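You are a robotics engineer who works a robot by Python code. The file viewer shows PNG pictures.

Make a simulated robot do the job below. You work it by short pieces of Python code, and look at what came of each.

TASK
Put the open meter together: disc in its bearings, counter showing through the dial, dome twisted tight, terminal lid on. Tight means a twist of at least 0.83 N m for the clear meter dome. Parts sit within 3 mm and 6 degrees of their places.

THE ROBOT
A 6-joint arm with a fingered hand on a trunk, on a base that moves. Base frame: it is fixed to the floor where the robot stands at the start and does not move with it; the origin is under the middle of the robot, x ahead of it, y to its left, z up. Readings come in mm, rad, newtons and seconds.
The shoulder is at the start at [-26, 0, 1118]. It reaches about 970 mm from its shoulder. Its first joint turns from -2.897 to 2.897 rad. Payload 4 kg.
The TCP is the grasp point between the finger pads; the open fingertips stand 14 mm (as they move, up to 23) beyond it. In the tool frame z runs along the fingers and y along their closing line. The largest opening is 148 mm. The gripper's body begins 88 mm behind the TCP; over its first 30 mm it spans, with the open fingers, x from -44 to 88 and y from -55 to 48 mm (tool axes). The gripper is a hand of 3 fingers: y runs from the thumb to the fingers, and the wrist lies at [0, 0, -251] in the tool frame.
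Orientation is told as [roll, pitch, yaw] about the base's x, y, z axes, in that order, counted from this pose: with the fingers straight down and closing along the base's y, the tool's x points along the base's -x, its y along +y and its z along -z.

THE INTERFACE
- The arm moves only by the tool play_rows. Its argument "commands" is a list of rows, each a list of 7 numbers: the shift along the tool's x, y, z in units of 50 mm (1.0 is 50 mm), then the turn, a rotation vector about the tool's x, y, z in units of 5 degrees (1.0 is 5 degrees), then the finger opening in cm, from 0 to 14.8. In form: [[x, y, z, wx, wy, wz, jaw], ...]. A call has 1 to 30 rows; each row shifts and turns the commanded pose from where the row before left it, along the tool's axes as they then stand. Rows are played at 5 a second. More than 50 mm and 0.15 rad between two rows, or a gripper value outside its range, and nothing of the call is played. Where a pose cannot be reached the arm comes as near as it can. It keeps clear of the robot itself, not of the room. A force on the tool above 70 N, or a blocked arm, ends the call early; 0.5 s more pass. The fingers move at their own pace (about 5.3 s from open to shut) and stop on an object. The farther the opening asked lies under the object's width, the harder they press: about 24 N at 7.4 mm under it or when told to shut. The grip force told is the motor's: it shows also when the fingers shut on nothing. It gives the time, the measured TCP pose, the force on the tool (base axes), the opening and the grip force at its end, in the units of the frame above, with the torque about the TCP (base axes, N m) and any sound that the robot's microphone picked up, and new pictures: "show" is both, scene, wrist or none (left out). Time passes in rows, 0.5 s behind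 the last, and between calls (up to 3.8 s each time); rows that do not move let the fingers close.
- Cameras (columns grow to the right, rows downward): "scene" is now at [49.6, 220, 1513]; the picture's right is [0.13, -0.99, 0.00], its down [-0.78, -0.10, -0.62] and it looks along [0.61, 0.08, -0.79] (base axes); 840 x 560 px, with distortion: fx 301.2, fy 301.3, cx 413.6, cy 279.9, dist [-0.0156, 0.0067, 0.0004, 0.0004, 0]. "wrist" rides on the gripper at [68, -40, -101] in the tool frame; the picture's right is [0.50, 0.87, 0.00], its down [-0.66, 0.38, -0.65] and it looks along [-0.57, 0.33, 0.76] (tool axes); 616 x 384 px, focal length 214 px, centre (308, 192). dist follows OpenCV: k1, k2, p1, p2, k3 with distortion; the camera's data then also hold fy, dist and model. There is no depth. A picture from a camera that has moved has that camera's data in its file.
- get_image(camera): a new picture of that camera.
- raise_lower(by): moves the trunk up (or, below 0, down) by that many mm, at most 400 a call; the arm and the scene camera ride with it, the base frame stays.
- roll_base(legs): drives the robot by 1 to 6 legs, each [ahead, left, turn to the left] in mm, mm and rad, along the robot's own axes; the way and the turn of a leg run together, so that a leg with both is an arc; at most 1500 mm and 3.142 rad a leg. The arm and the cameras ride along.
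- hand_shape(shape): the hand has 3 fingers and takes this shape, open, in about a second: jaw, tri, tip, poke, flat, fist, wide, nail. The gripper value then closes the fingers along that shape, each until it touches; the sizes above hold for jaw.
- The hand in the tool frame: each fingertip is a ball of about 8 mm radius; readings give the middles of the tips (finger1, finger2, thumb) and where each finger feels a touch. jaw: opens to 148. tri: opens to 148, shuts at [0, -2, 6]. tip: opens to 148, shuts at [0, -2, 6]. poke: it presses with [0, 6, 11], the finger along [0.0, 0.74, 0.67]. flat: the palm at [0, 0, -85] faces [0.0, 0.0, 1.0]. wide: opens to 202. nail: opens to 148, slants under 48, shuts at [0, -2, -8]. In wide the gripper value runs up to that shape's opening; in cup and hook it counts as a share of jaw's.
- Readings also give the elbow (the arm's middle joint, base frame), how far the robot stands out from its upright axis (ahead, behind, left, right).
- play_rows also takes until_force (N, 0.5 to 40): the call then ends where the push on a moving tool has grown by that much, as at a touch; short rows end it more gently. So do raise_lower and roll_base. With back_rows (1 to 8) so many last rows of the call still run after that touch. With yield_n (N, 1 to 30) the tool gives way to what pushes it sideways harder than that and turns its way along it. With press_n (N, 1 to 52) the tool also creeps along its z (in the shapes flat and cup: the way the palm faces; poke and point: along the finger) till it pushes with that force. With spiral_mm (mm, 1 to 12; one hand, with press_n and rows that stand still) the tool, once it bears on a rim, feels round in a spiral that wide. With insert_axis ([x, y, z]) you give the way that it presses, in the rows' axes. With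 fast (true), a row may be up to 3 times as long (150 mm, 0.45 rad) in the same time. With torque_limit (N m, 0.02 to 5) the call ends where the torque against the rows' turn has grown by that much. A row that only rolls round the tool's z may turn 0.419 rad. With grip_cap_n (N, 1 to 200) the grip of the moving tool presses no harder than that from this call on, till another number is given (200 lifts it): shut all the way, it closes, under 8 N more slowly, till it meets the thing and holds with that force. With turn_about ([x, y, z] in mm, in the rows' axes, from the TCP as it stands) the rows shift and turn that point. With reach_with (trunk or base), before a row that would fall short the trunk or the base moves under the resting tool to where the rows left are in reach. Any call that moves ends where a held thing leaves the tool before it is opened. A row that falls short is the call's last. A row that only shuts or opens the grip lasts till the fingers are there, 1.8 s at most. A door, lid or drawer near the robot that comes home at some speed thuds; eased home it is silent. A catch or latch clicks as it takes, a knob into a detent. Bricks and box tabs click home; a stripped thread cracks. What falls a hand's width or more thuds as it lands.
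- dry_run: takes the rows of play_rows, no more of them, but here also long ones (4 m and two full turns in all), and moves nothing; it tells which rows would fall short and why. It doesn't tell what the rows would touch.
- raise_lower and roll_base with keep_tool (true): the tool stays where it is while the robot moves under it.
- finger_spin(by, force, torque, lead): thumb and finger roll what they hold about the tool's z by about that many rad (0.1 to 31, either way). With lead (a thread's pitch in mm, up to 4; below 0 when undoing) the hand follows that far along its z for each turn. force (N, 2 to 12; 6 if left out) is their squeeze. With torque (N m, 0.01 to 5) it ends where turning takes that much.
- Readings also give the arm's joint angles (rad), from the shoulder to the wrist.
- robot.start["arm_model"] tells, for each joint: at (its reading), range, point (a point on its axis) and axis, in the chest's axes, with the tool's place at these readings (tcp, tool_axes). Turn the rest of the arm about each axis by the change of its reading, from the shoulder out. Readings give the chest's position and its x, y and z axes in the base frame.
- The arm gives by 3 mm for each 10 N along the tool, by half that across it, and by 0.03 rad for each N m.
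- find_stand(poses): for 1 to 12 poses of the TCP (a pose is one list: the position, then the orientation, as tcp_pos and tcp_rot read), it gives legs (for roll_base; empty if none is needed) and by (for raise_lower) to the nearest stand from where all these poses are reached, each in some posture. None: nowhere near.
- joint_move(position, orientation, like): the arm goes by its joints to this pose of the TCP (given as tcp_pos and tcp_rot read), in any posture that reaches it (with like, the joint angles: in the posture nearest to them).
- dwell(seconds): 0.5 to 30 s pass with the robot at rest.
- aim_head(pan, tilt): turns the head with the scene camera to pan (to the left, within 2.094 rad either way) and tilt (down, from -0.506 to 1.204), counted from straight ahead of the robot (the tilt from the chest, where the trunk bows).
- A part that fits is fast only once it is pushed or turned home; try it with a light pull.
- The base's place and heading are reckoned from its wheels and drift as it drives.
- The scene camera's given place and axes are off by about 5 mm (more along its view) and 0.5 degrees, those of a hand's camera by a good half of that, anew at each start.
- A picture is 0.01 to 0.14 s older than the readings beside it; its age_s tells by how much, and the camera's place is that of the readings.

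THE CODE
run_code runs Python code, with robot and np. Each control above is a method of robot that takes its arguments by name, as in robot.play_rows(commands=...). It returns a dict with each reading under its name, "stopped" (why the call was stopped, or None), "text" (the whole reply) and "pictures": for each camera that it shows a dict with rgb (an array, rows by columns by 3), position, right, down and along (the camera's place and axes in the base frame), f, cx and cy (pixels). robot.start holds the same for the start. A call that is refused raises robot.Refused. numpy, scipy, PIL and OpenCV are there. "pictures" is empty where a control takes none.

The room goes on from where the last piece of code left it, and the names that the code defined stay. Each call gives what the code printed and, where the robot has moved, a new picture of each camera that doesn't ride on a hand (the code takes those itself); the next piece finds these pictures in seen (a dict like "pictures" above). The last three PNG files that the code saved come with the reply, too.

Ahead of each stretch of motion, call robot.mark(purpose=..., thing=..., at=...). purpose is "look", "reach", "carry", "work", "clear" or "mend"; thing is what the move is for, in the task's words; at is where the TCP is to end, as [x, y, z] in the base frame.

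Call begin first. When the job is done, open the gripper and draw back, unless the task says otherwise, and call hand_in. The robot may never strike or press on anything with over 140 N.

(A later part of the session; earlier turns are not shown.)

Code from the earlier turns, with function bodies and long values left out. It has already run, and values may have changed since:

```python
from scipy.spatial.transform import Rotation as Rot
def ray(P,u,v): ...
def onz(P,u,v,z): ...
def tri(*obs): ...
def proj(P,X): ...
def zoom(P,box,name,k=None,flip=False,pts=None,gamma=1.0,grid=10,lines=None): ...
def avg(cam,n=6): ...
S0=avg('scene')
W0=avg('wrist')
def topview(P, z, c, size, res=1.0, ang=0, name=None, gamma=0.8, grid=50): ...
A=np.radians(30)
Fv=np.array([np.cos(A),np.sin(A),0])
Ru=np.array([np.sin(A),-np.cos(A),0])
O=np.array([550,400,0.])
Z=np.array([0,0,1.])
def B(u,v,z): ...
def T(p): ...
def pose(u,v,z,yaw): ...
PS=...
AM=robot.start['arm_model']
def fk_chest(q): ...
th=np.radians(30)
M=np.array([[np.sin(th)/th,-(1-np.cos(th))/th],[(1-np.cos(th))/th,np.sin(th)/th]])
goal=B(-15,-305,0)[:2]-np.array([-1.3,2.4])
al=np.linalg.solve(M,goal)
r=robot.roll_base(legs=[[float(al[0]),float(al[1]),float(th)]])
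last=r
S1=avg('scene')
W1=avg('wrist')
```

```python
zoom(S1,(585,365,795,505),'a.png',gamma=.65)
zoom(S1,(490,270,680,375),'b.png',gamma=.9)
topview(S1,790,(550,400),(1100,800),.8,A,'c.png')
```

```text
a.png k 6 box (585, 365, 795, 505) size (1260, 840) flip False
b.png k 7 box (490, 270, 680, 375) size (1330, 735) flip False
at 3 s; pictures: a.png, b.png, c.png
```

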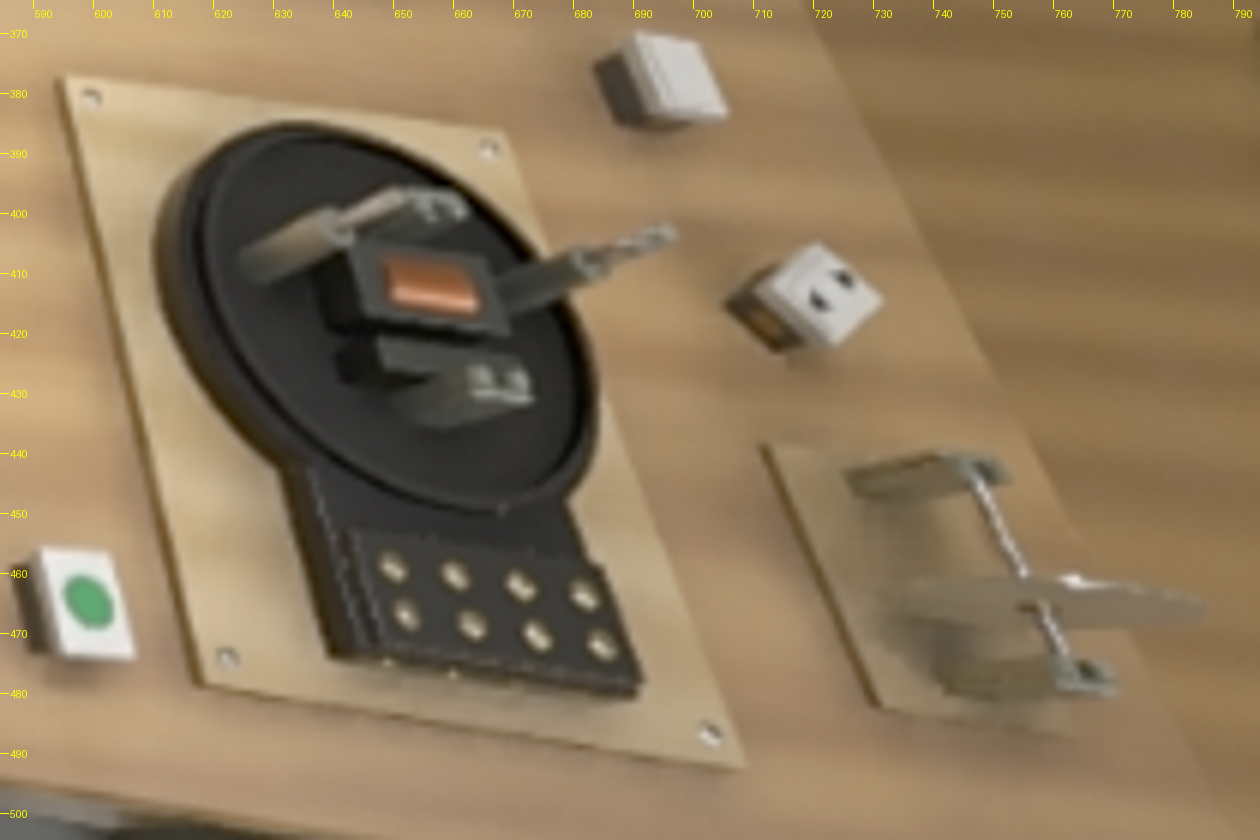

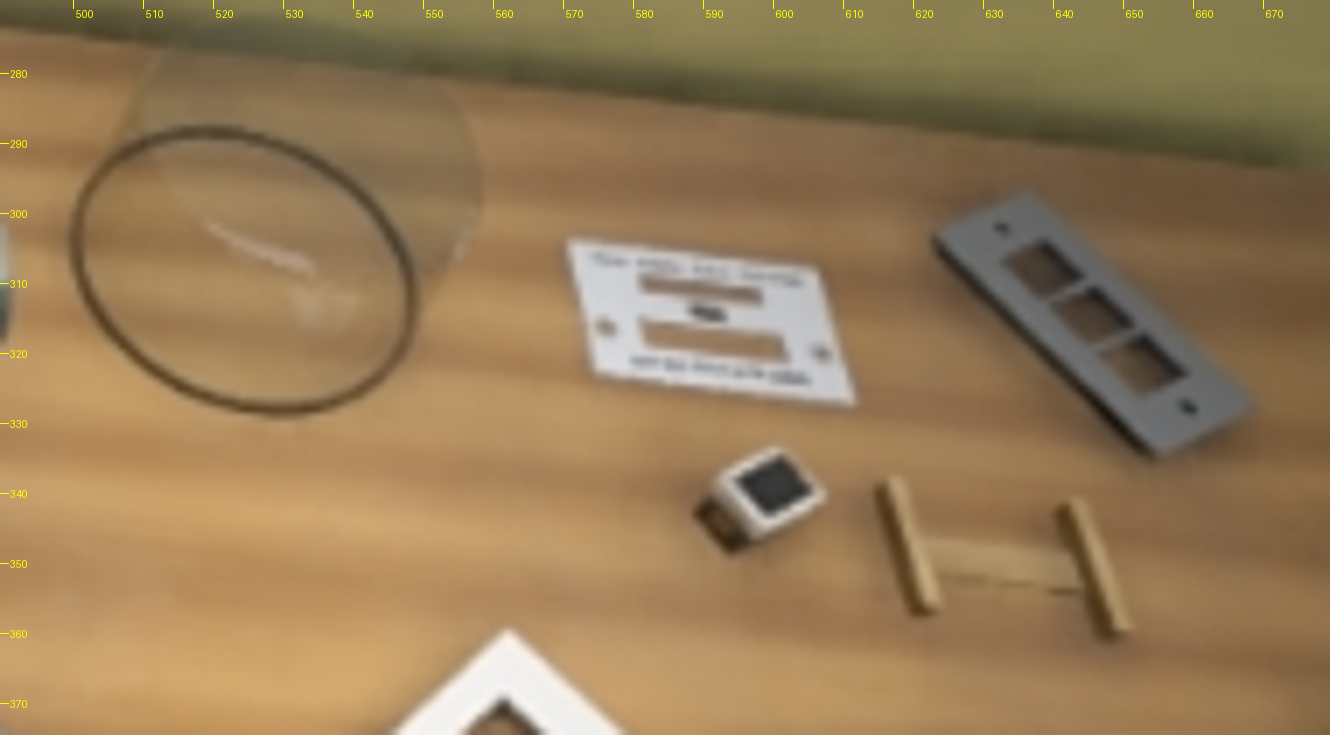

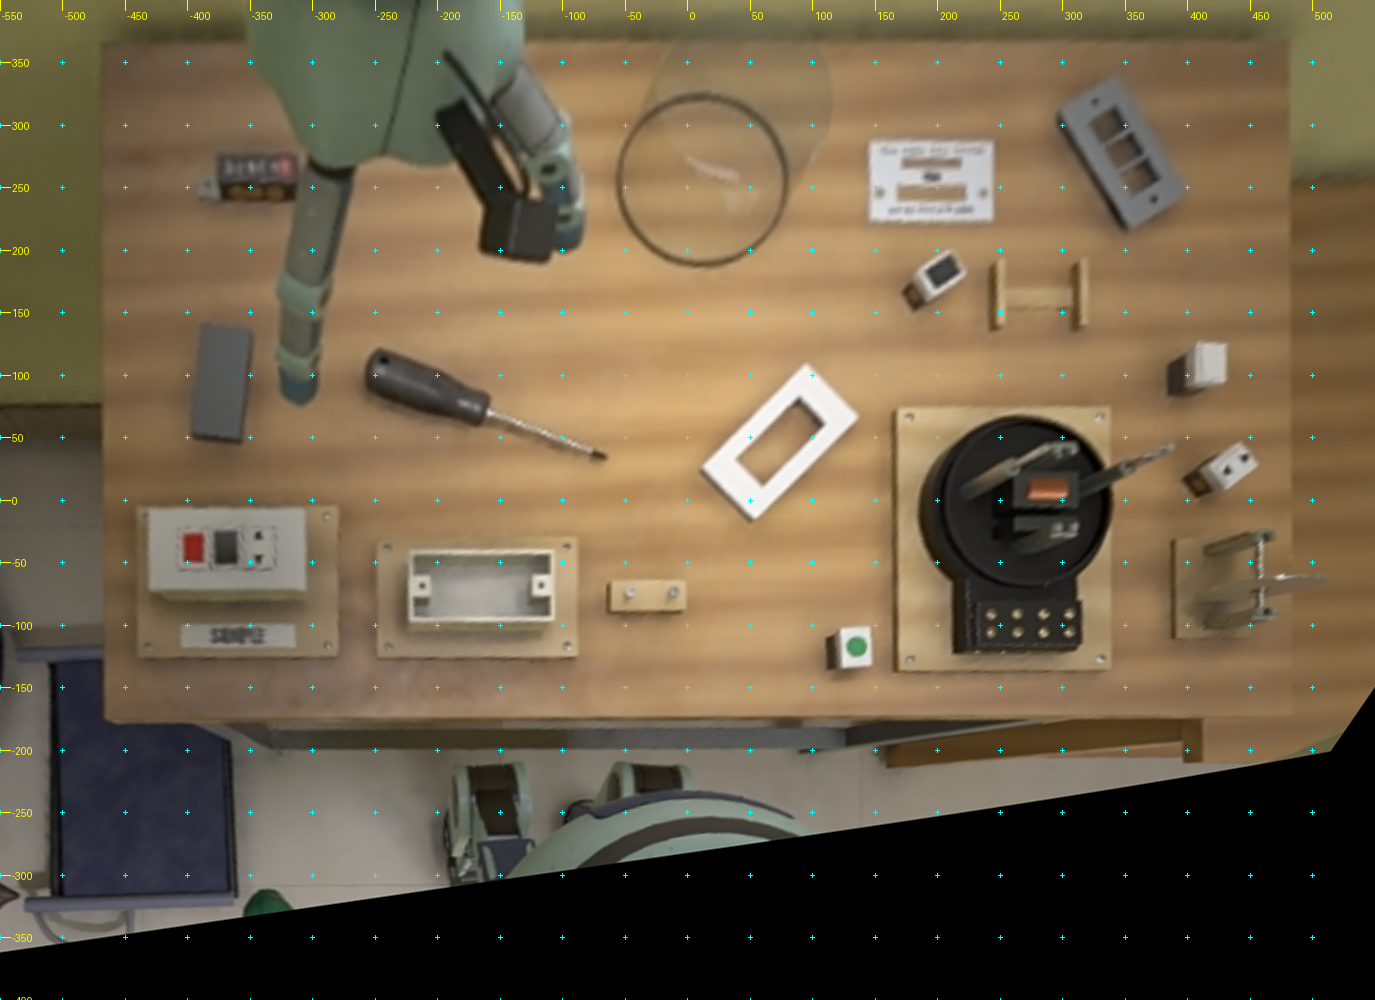

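```python
def tt(*o):
    x,e=tri(*o);return T(x),e
def w0(x,y): return (W0,340-x/6-.5,285-y/6-.5)
def s1(x,y): return (S1,585+x/6-.5,365+y/6-.5)
def s0(x,y): return (S0,380+x/7-.5,195+y/7-.5)
for n,o in dict(screwFL=[w0(556,781),s1(229,657),s0(483,778)],screwBL=[w0(468,413),s1(92,97)],screwFR=[s1(710,734),s0(805,662)],pinR=[w0(869,322),s1(667,234)],pinL=[w0(636,329),s1(395,193)],shR=[w0(828,401),s1(590,262)],shL=[w0(617,402),s1(333,220)],bearN=[w0(753,486),s1(498,382)],bearF=[w0(706,388),s1(435,203)],term1=[w0(682,665),s1(393,567)],term8=[w0(862,694),s1(602,645)],standN=[s0(972,492),s1(1085,677)],standF=[s0(900,408),s1(977,468)]).items(): print(n,tt(*o))
def s1b(x,y): return (S1,490+x/7-.5,270+y/7-.5)
print('dial',tt(s1b(567,239),s0(73,177),w0(359,156)),tt(s1b(594,376),s0(117,257),w0(368,225)))
print('corner',tt((S1,312,449.5),(S0,205.5,412)),tt((S1,368,261),(S0,206.5,252.5),(W1,616-594/2,384-315/2)))
R0=np.diag([-1.,1,-1])
def Rof(rpy): return Rot.from_euler('xyz',rpy).as_matrix()@R0
def Ryaw(deg): return Rof([0,0,np.radians(deg)])
def rows_from(p0,Rm0,poses,jaws):
    rows=[];p=np.array(p0,float);Rm=Rm0
    for (q,Rq),j in zip(poses,jaws):
        d=Rm.T@(q-p)/50;w=np.degrees(Rot.from_matrix(Rm.T@Rq).as_rotvec())/5
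        rows.append([float(a) for a in (*d,*w,j/10)]);p=q;Rm=Rq
    return rows
from scipy.interpolate import BSpline
def path(p0,Rm0,via,R1,n=None,step=32,rstep=.11,dyaw=None,rspan=(0,1)):
    # smooth path through control points (B-spline), eased in time
    C=np.array([p0]+list(via),float);k=min(2,len(C)-1)
    kn=np.r_[[0]*k,np.linspace(0,1,len(C)-k+1),[1]*k];pts=BSpline(kn,C,k)(np.linspace(0,1,600))
    s=np.r_[0,np.cumsum(np.linalg.norm(np.diff(pts,axis=0),axis=1))];L=s[-1]
    Y=np.radians(dyaw) if dyaw else 0.
    rv=Rot.from_matrix(Rot.from_rotvec([0,0,-Y]).as_matrix()@R1@Rm0.T).as_rotvec()
    ang=np.linalg.norm(rv+np.array([0,0,Y]))/(rspan[1]-rspan[0])
    if n is None: n=int(max(2,np.ceil(max(L/step,ang/rstep))))
    t=(np.arange(n)+.5)/n;vel=np.clip(np.minimum(t,1-t)/.2,.15,1);e=np.cumsum(vel)/vel.sum()
    out=[]
    for a in e:
        p=np.array([np.interp(a*L,s,pts[:,i]) for i in range(3)]) if L>1e-6 else C[-1]
        b=np.clip((a-rspan[0])/(rspan[1]-rspan[0]),0,1)
        out.append((p,Rot.from_rotvec([0,0,Y*b]).as_matrix()@Rot.from_rotvec(rv*b).as_matrix()@Rm0))
    return out
ST=dict(p=np.array(last['tcp_pos']),R=Rof(last['tcp_rot']),jaw=148.)
def brief(r):
    print('t',r['time_s'],'T',T(r['tcp_pos']),'rot',np.degrees(r['tcp_rot']),'F',r['ft_force'],'M',r['torque'],'gap',r['finger_gap'],'ff',r['finger_force'],'stop',r['stopped'])
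    skip=('time_s','tcp_pos','tcp_rot','ft_force','torque','finger_gap','finger_force','elbow','stands out','chest','head pan','shape','robot x')
    print('   '+' | '.join(l for l in r['text'].split('\n') if not l.startswith(skip)))
def plan(via,R1=None,jaw=None,**kw):
    R1=ST['R'] if R1 is None else R1
    ps=path(ST['p'],ST['R'],via,R1,**kw)
    j=ST['jaw'] if jaw is None else jaw
    js=[j]*len(ps) if np.isscalar(j) else list(np.interp(np.linspace(0,1,len(ps)),np.linspace(0,1,len(j)),j))
    return rows_from(ST['p'],ST['R'],ps,js),ps,js
def play(pl,**kw):
    global last
    rows,ps,js=pl
    r=robot.play_rows(commands=rows,**kw);last=r
    if r['stopped'] or any(k in kw for k in('press_n','yield_n')): ST['p']=np.array(r['tcp_pos']);ST['R']=Rof(r['tcp_rot'])
    else: ST['p'],ST['R']=ps[-1]
    ST['jaw']=js[-1];brief(r);print('   cmd',T(ST['p']));return r
pl=plan([B(140,30,1010)],Ryaw(-25));print(len(pl[0]));print(robot.dry_run(commands=pl[0])['text'])
```

```text
screwFL (array([ 171.4 , -130.02,  804.81]), [3.0, 0.8, 3.6])
screwBL (array([165.99,  57.48, 807.54]), [1.4, 1.4])
screwFR (array([ 329.58, -127.04,  793.45]), [1.2, 1.2])
pinR (array([278.89,  -8.36, 911.6 ]), [2.3, 2.3])
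pinL (array([200.41,  -5.28, 906.19]), [2.3, 2.3])
shR (array([279.88,  -7.13, 874.5 ]), [3.1, 3.1])
shL (array([203.27,  -2.66, 869.13]), [1.8, 1.8])
bearN (array([238.78, -50.  , 872.67]), [1.3, 1.3])
bearF (array([241.48,   9.36, 866.  ]), [2.8, 2.8])
term1 (array([ 209.93, -102.64,  839.34]), [0.6, 0.6])
term8 (array([ 265.47, -116.51,  842.45]), [1.0, 1.0])
standN (array([ 417.88, -101.19,  837.04]), [0.9, 0.9])
standF (array([426.43, -39.58, 825.89]), [0.2, 0.2])
dial (array([142.86, 281.9 , 795.7 ]), [1.1, 5.6, 5.4]) (array([142.58, 217.85, 794.76]), [1.1, 6.0, 5.8])
corner (array([-458.77, -175.49,  799.14]), [0.9, 0.9]) (array([-458.34,  339.26,  812.13]), [5.6, 5.7, 7.4])
13
every row is in reach
fingertips at the last pose, as now bent (base frame): [[598.0, 361.0, 1005.0], [727.0, 301.0, 1005.0], [611.0, 220.0, 1005.0]]
at 3 s; pictures: scene
```

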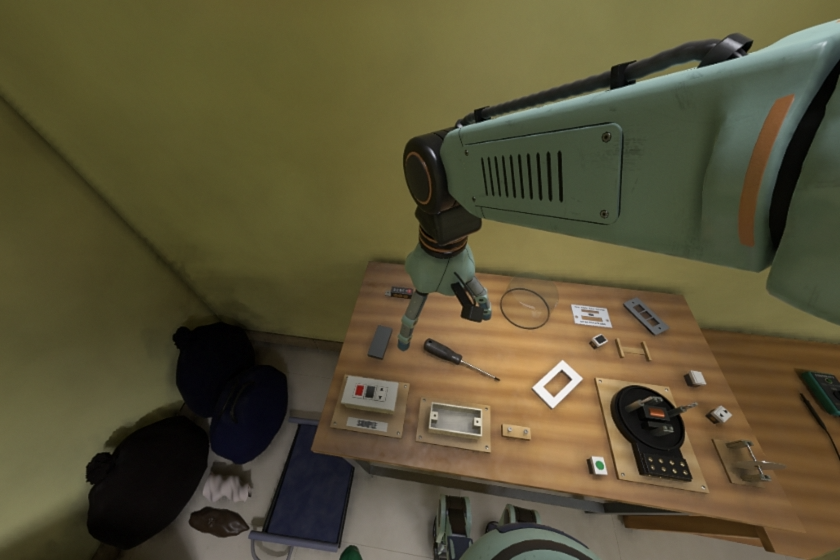

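```python
def L(p): return [float(a) for a in p]
V={}
def snap(name,n=4):
    ps=[robot.get_image(camera='wrist')['pictures']['wrist'] for i in range(n)]
    P=dict(ps[-1]);P['rgb']=np.mean([p['rgb'].astype(float) for p in ps],0)
    P['tcp']=np.array(last['tcp_pos']);P['rot']=np.array(last['tcp_rot']);P['tips']=np.array(last['fingertips']);V[name]=P;return P
robot.mark(purpose='reach',thing='disc',at=L(B(420,-80,930)))
play(plan([B(170,-10,992)],Ryaw(-25)));snap('A')
play(plan([B(265,-20,962)],Ryaw(-50)));snap('B')
zoom(V['A'],(0,0,616,384),'a.png',flip=True,grid=50,gamma=.8)
zoom(V['B'],(0,0,616,384),'b.png',flip=True,grid=50,gamma=.8)
```

```text
t 6.0 T [170.38  -9.69 991.9 ] rot [  0.29  -0.11 -24.75] F [-0.5, 0.7, 0.1] M [0.01, -0.02, -0.02] gap 147.8 ff 0.0 stop None
   fingertips: [[70.4, 41.0, 6.4], [-70.8, 41.7, 5.5], [0.3, -82.2, 6.5]] | joint angles: [0.572, 0.073, 0.0, 2.234, 0.12, 0.717, -1.26] | joints allow a turn about the tool's z of: [4.189, -1.745] | trunk travel left (down, up): [-268.0, 49.0]
   cmd [170. -10. 992.]
t 7.2 T [266.14 -19.83 961.8 ] rot [  0.23   0.34 -49.96] F [0.3, -0.7, 0.2] M [-0.04, 0.03, 0.0] gap 147.8 ff 0.0 stop None
   fingertips: [[70.4, 41.0, 6.4], [-70.8, 41.7, 5.5], [0.3, -82.2, 6.5]] | joint angles: [0.784, 0.253, 0.0, 2.103, 0.164, 0.696, -1.068] | joints allow a turn about the tool's z of: [4.014, -1.92] | trunk travel left (down, up): [-268.0, 49.0]
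   cmd [265. -20. 962.]
a.png k 2 box (0, 0, 616, 384) size (1232, 768) flip True
b.png k 2 box (0, 0, 616, 384) size (1232, 768) flip True
at 7 s; pictures: scene, a.png, b.png
```

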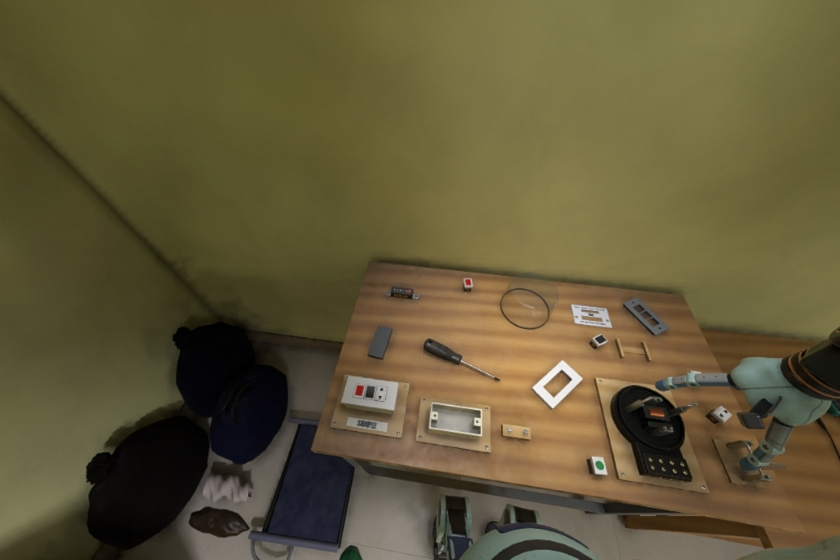

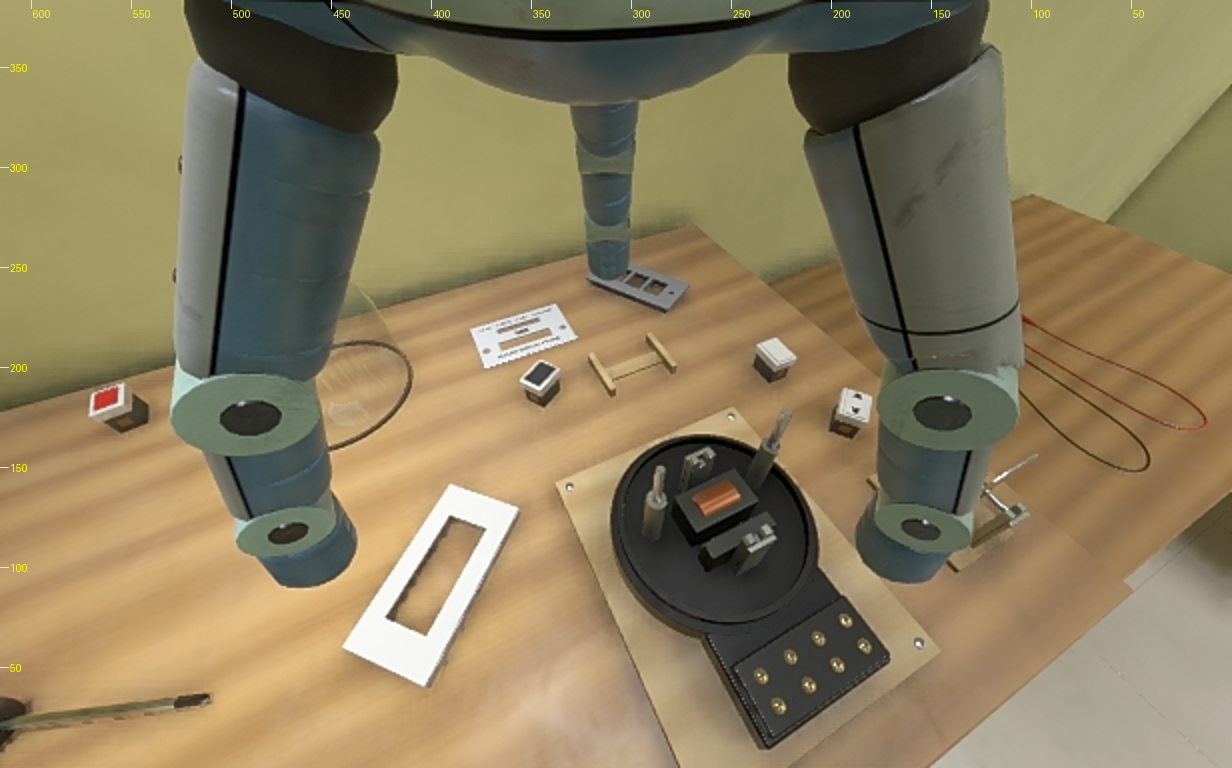

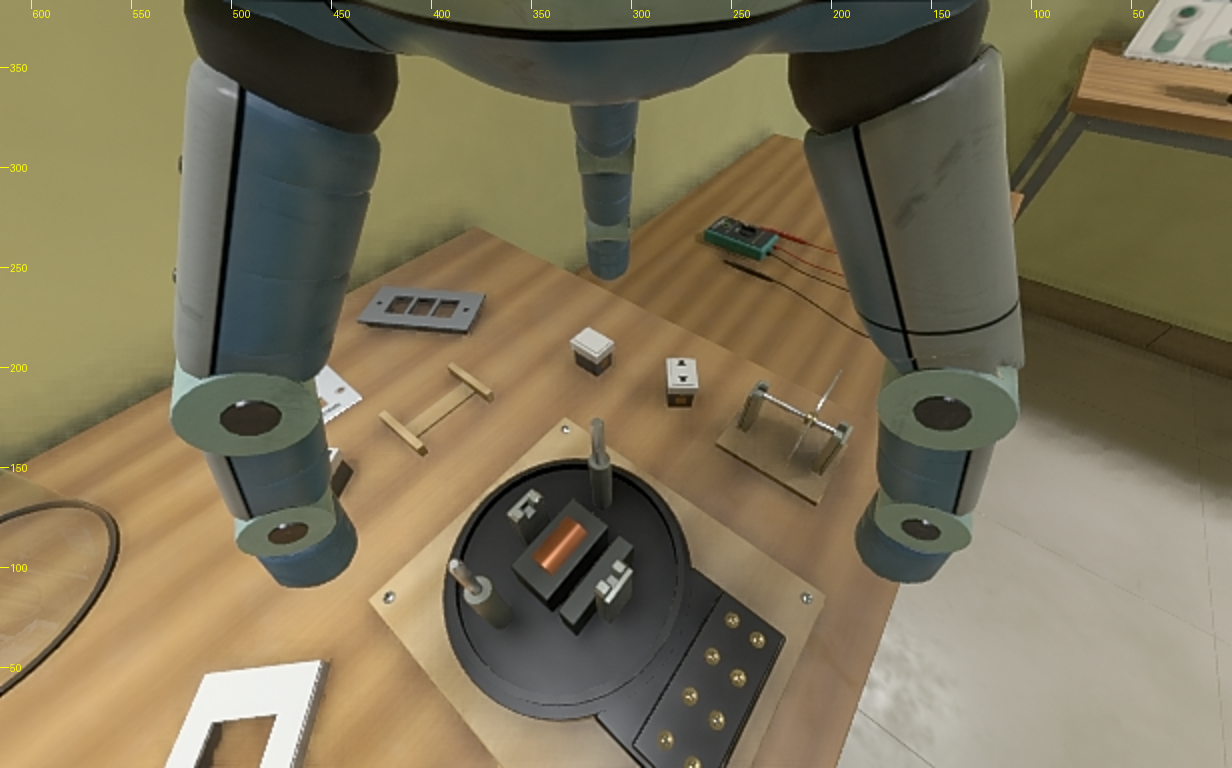

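```python
snap('B',12);S2=avg('scene')
zoom(V['A'],(200,70,340,185),'a.png',k=8,flip=True,gamma=.65)
zoom(V['B'],(280,55,410,180),'b.png',k=8,flip=True,gamma=.65)
zoom(V['B'],(180,125,270,205),'c.png',k=12,flip=True,gamma=.8)
```

```text
noise 1.0823021951231124
a.png k 8 box (200, 70, 340, 185) size (1120, 920) flip True
b.png k 8 box (280, 55, 410, 180) size (1040, 1000) flip True
c.png k 12 box (180, 125, 270, 205) size (1080, 960) flip True
at 7 s; pictures: a.png, b.png, c.png
```

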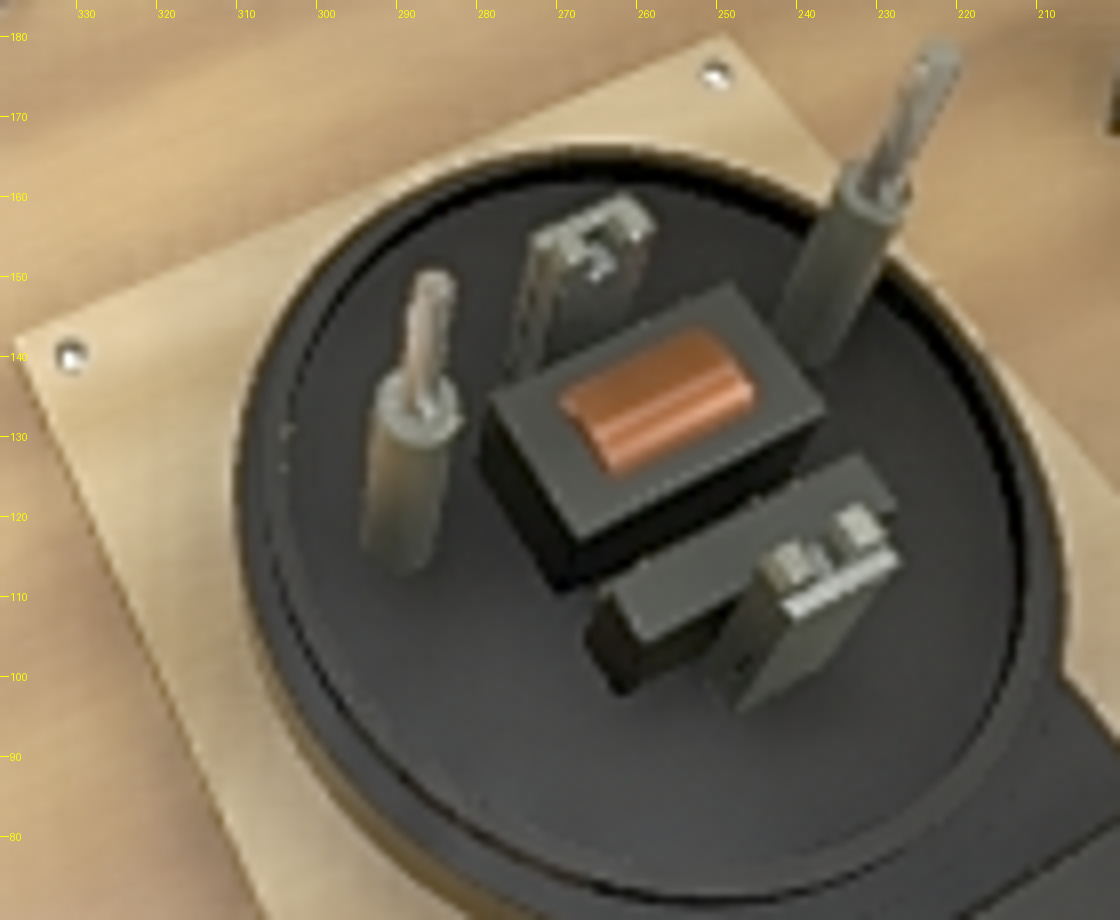

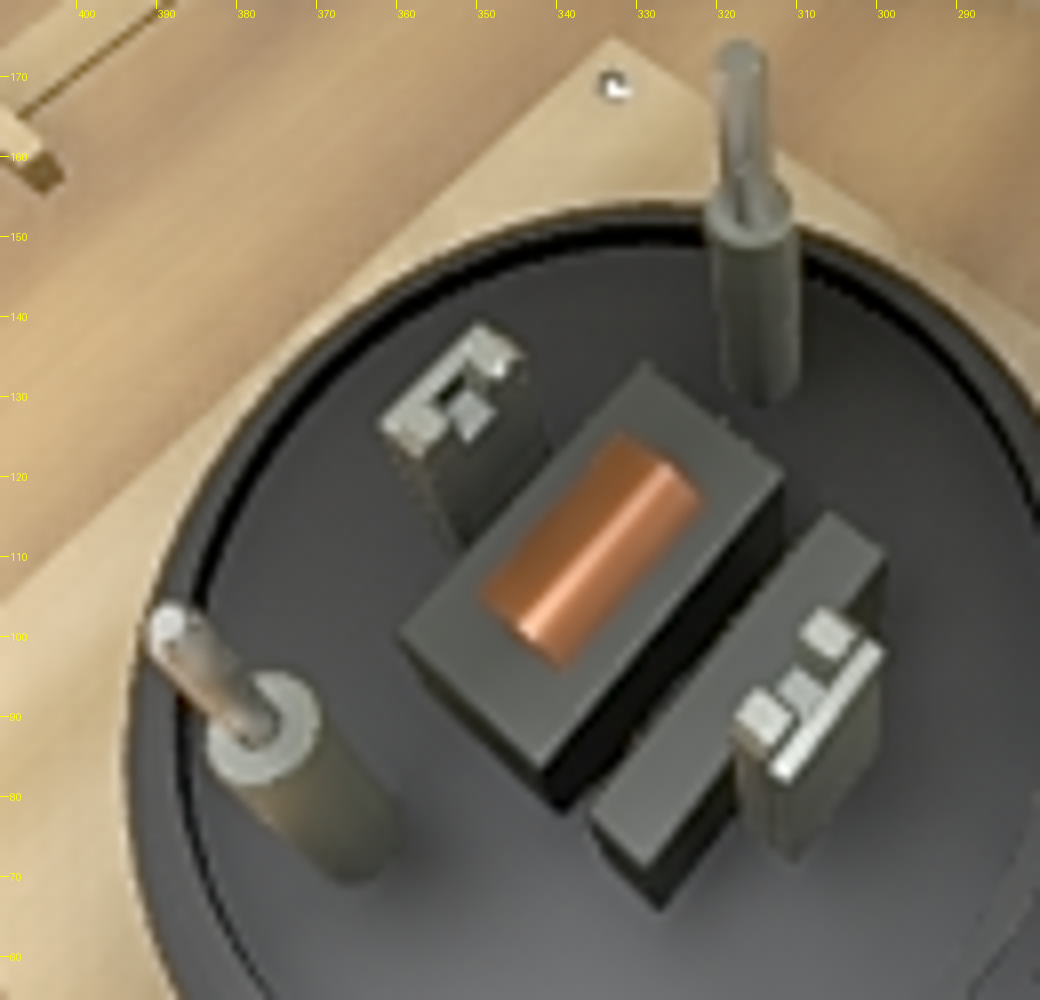

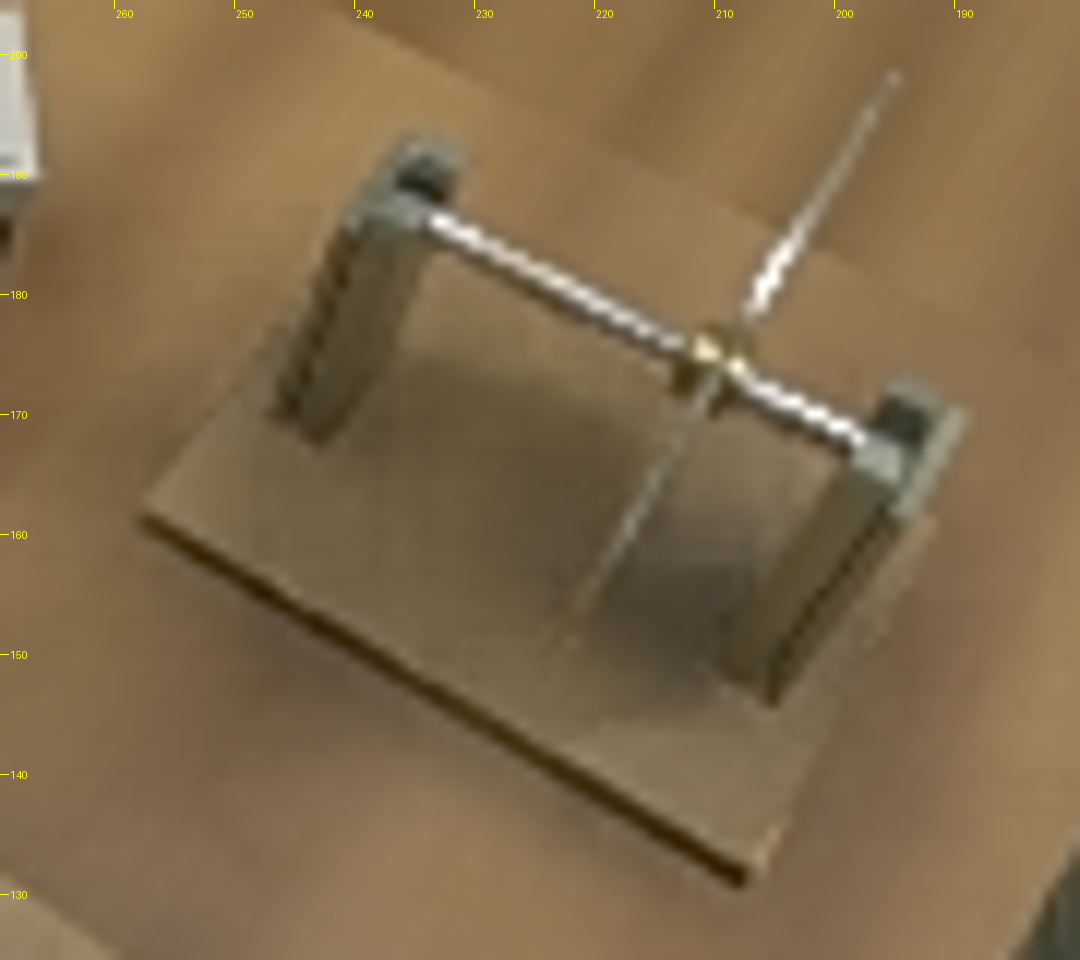

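```python
zoom(V['A'],(140,0,280,100),'a.png',k=8,flip=True,gamma=.6)
zoom(V['B'],(195,0,335,110),'b.png',k=8,flip=True,gamma=.6)
zoom(V['A'],(260,175,390,255),'c.png',k=10,flip=True,gamma=1)
```

```text
a.png k 8 box (140, 0, 280, 100) size (1120, 800) flip True
b.png k 8 box (195, 0, 335, 110) size (1120, 880) flip True
c.png k 10 box (260, 175, 390, 255) size (1300, 800) flip True
at 7 s; pictures: a.png, b.png, c.png
```

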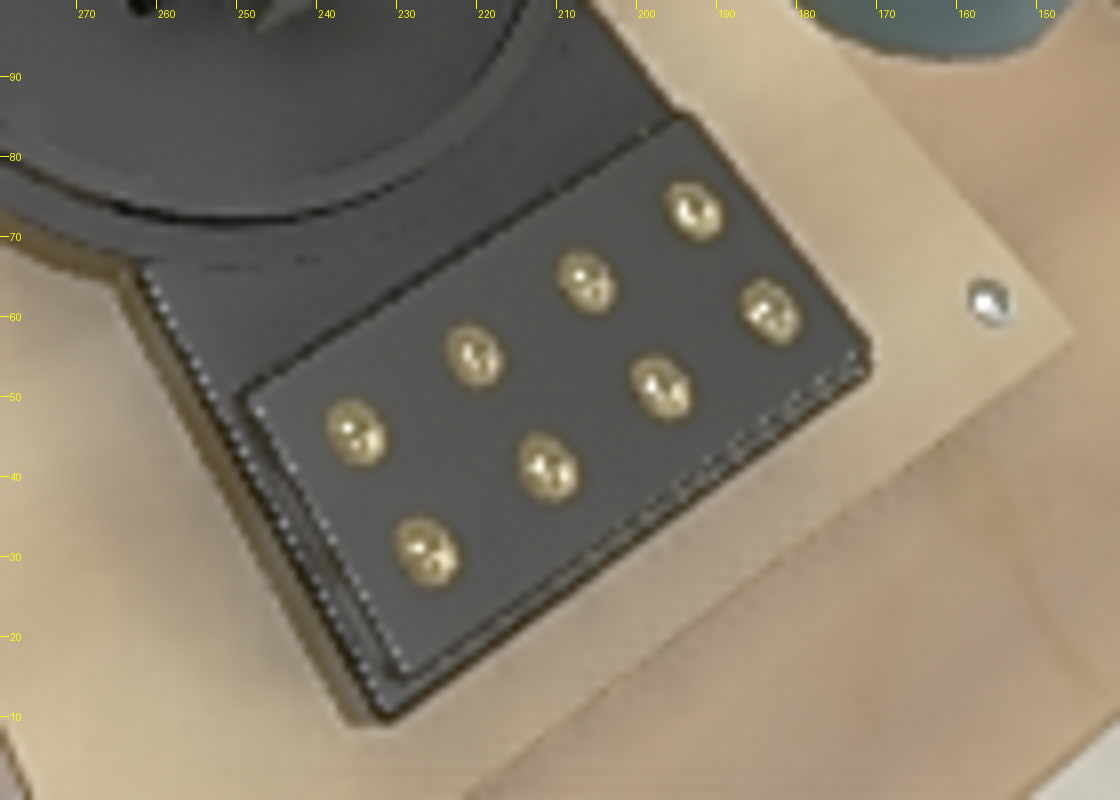

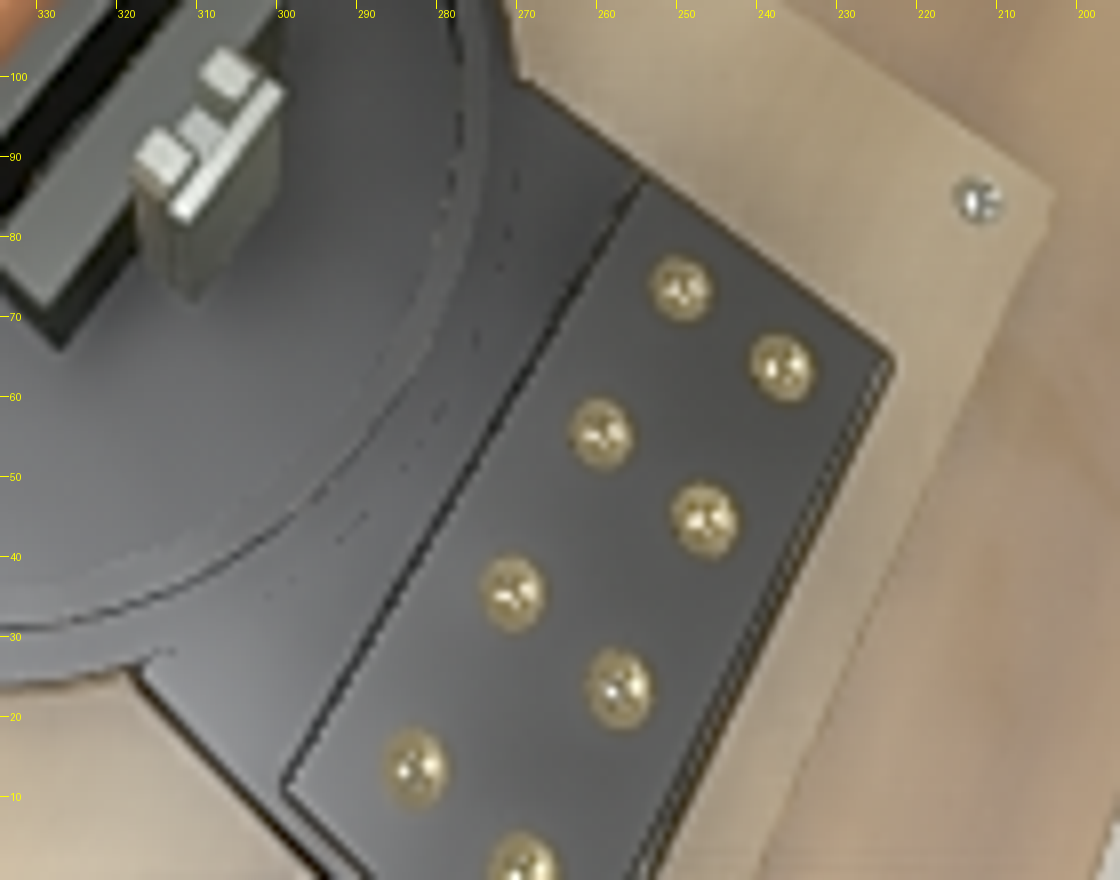

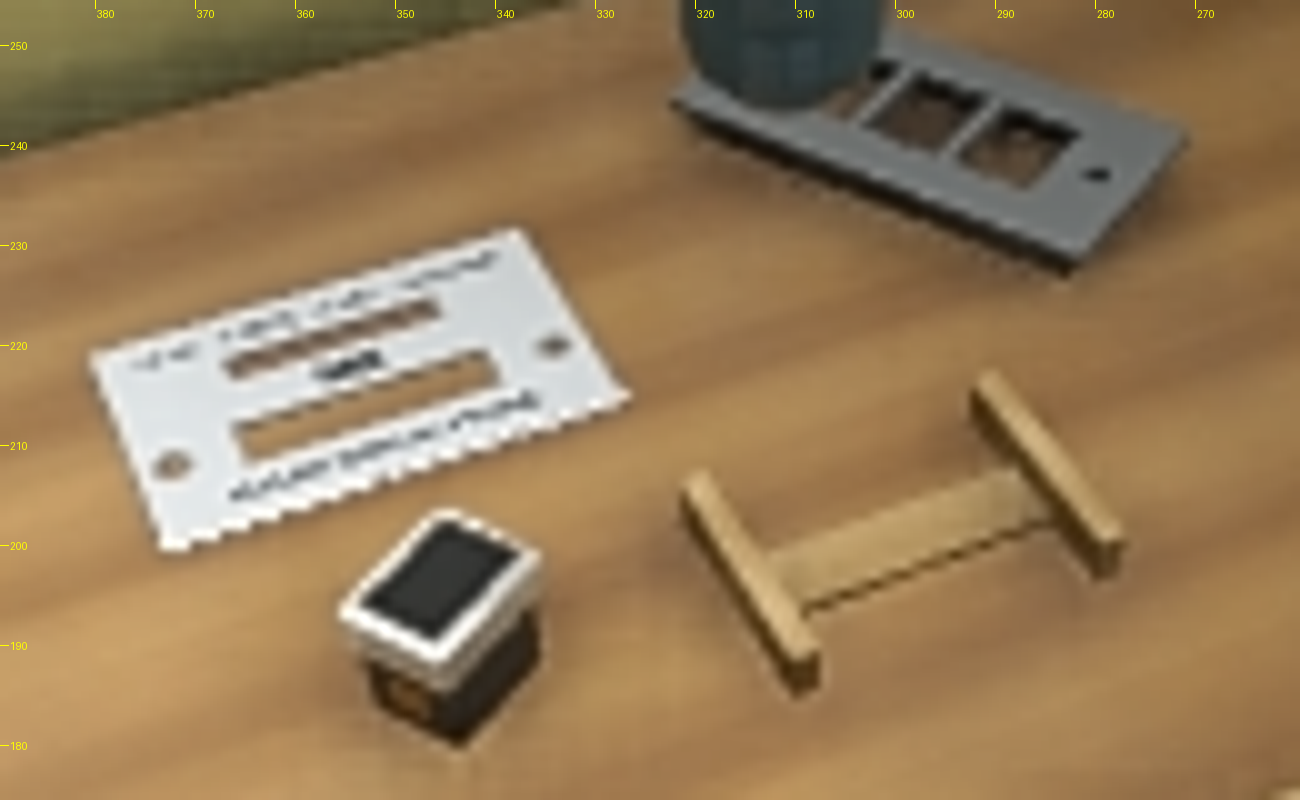

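```python
zoom(V['B'],(355,70,465,245),'a.png',k=6,flip=True,gamma=1)
zoom(W1,(190,0,470,230),'b.png',k=5,flip=True,gamma=.8)
zoom(S2,(325,255,525,455),'c.png',k=6,gamma=.8)
```

```text
a.png k 6 box (355, 70, 465, 245) size (660, 1050) flip True
b.png k 5 box (190, 0, 470, 230) size (1400, 1150) flip True
c.png k 6 box (325, 255, 525, 455) size (1200, 1200) flip False
at 7 s; pictures: a.png, b.png, c.png
```

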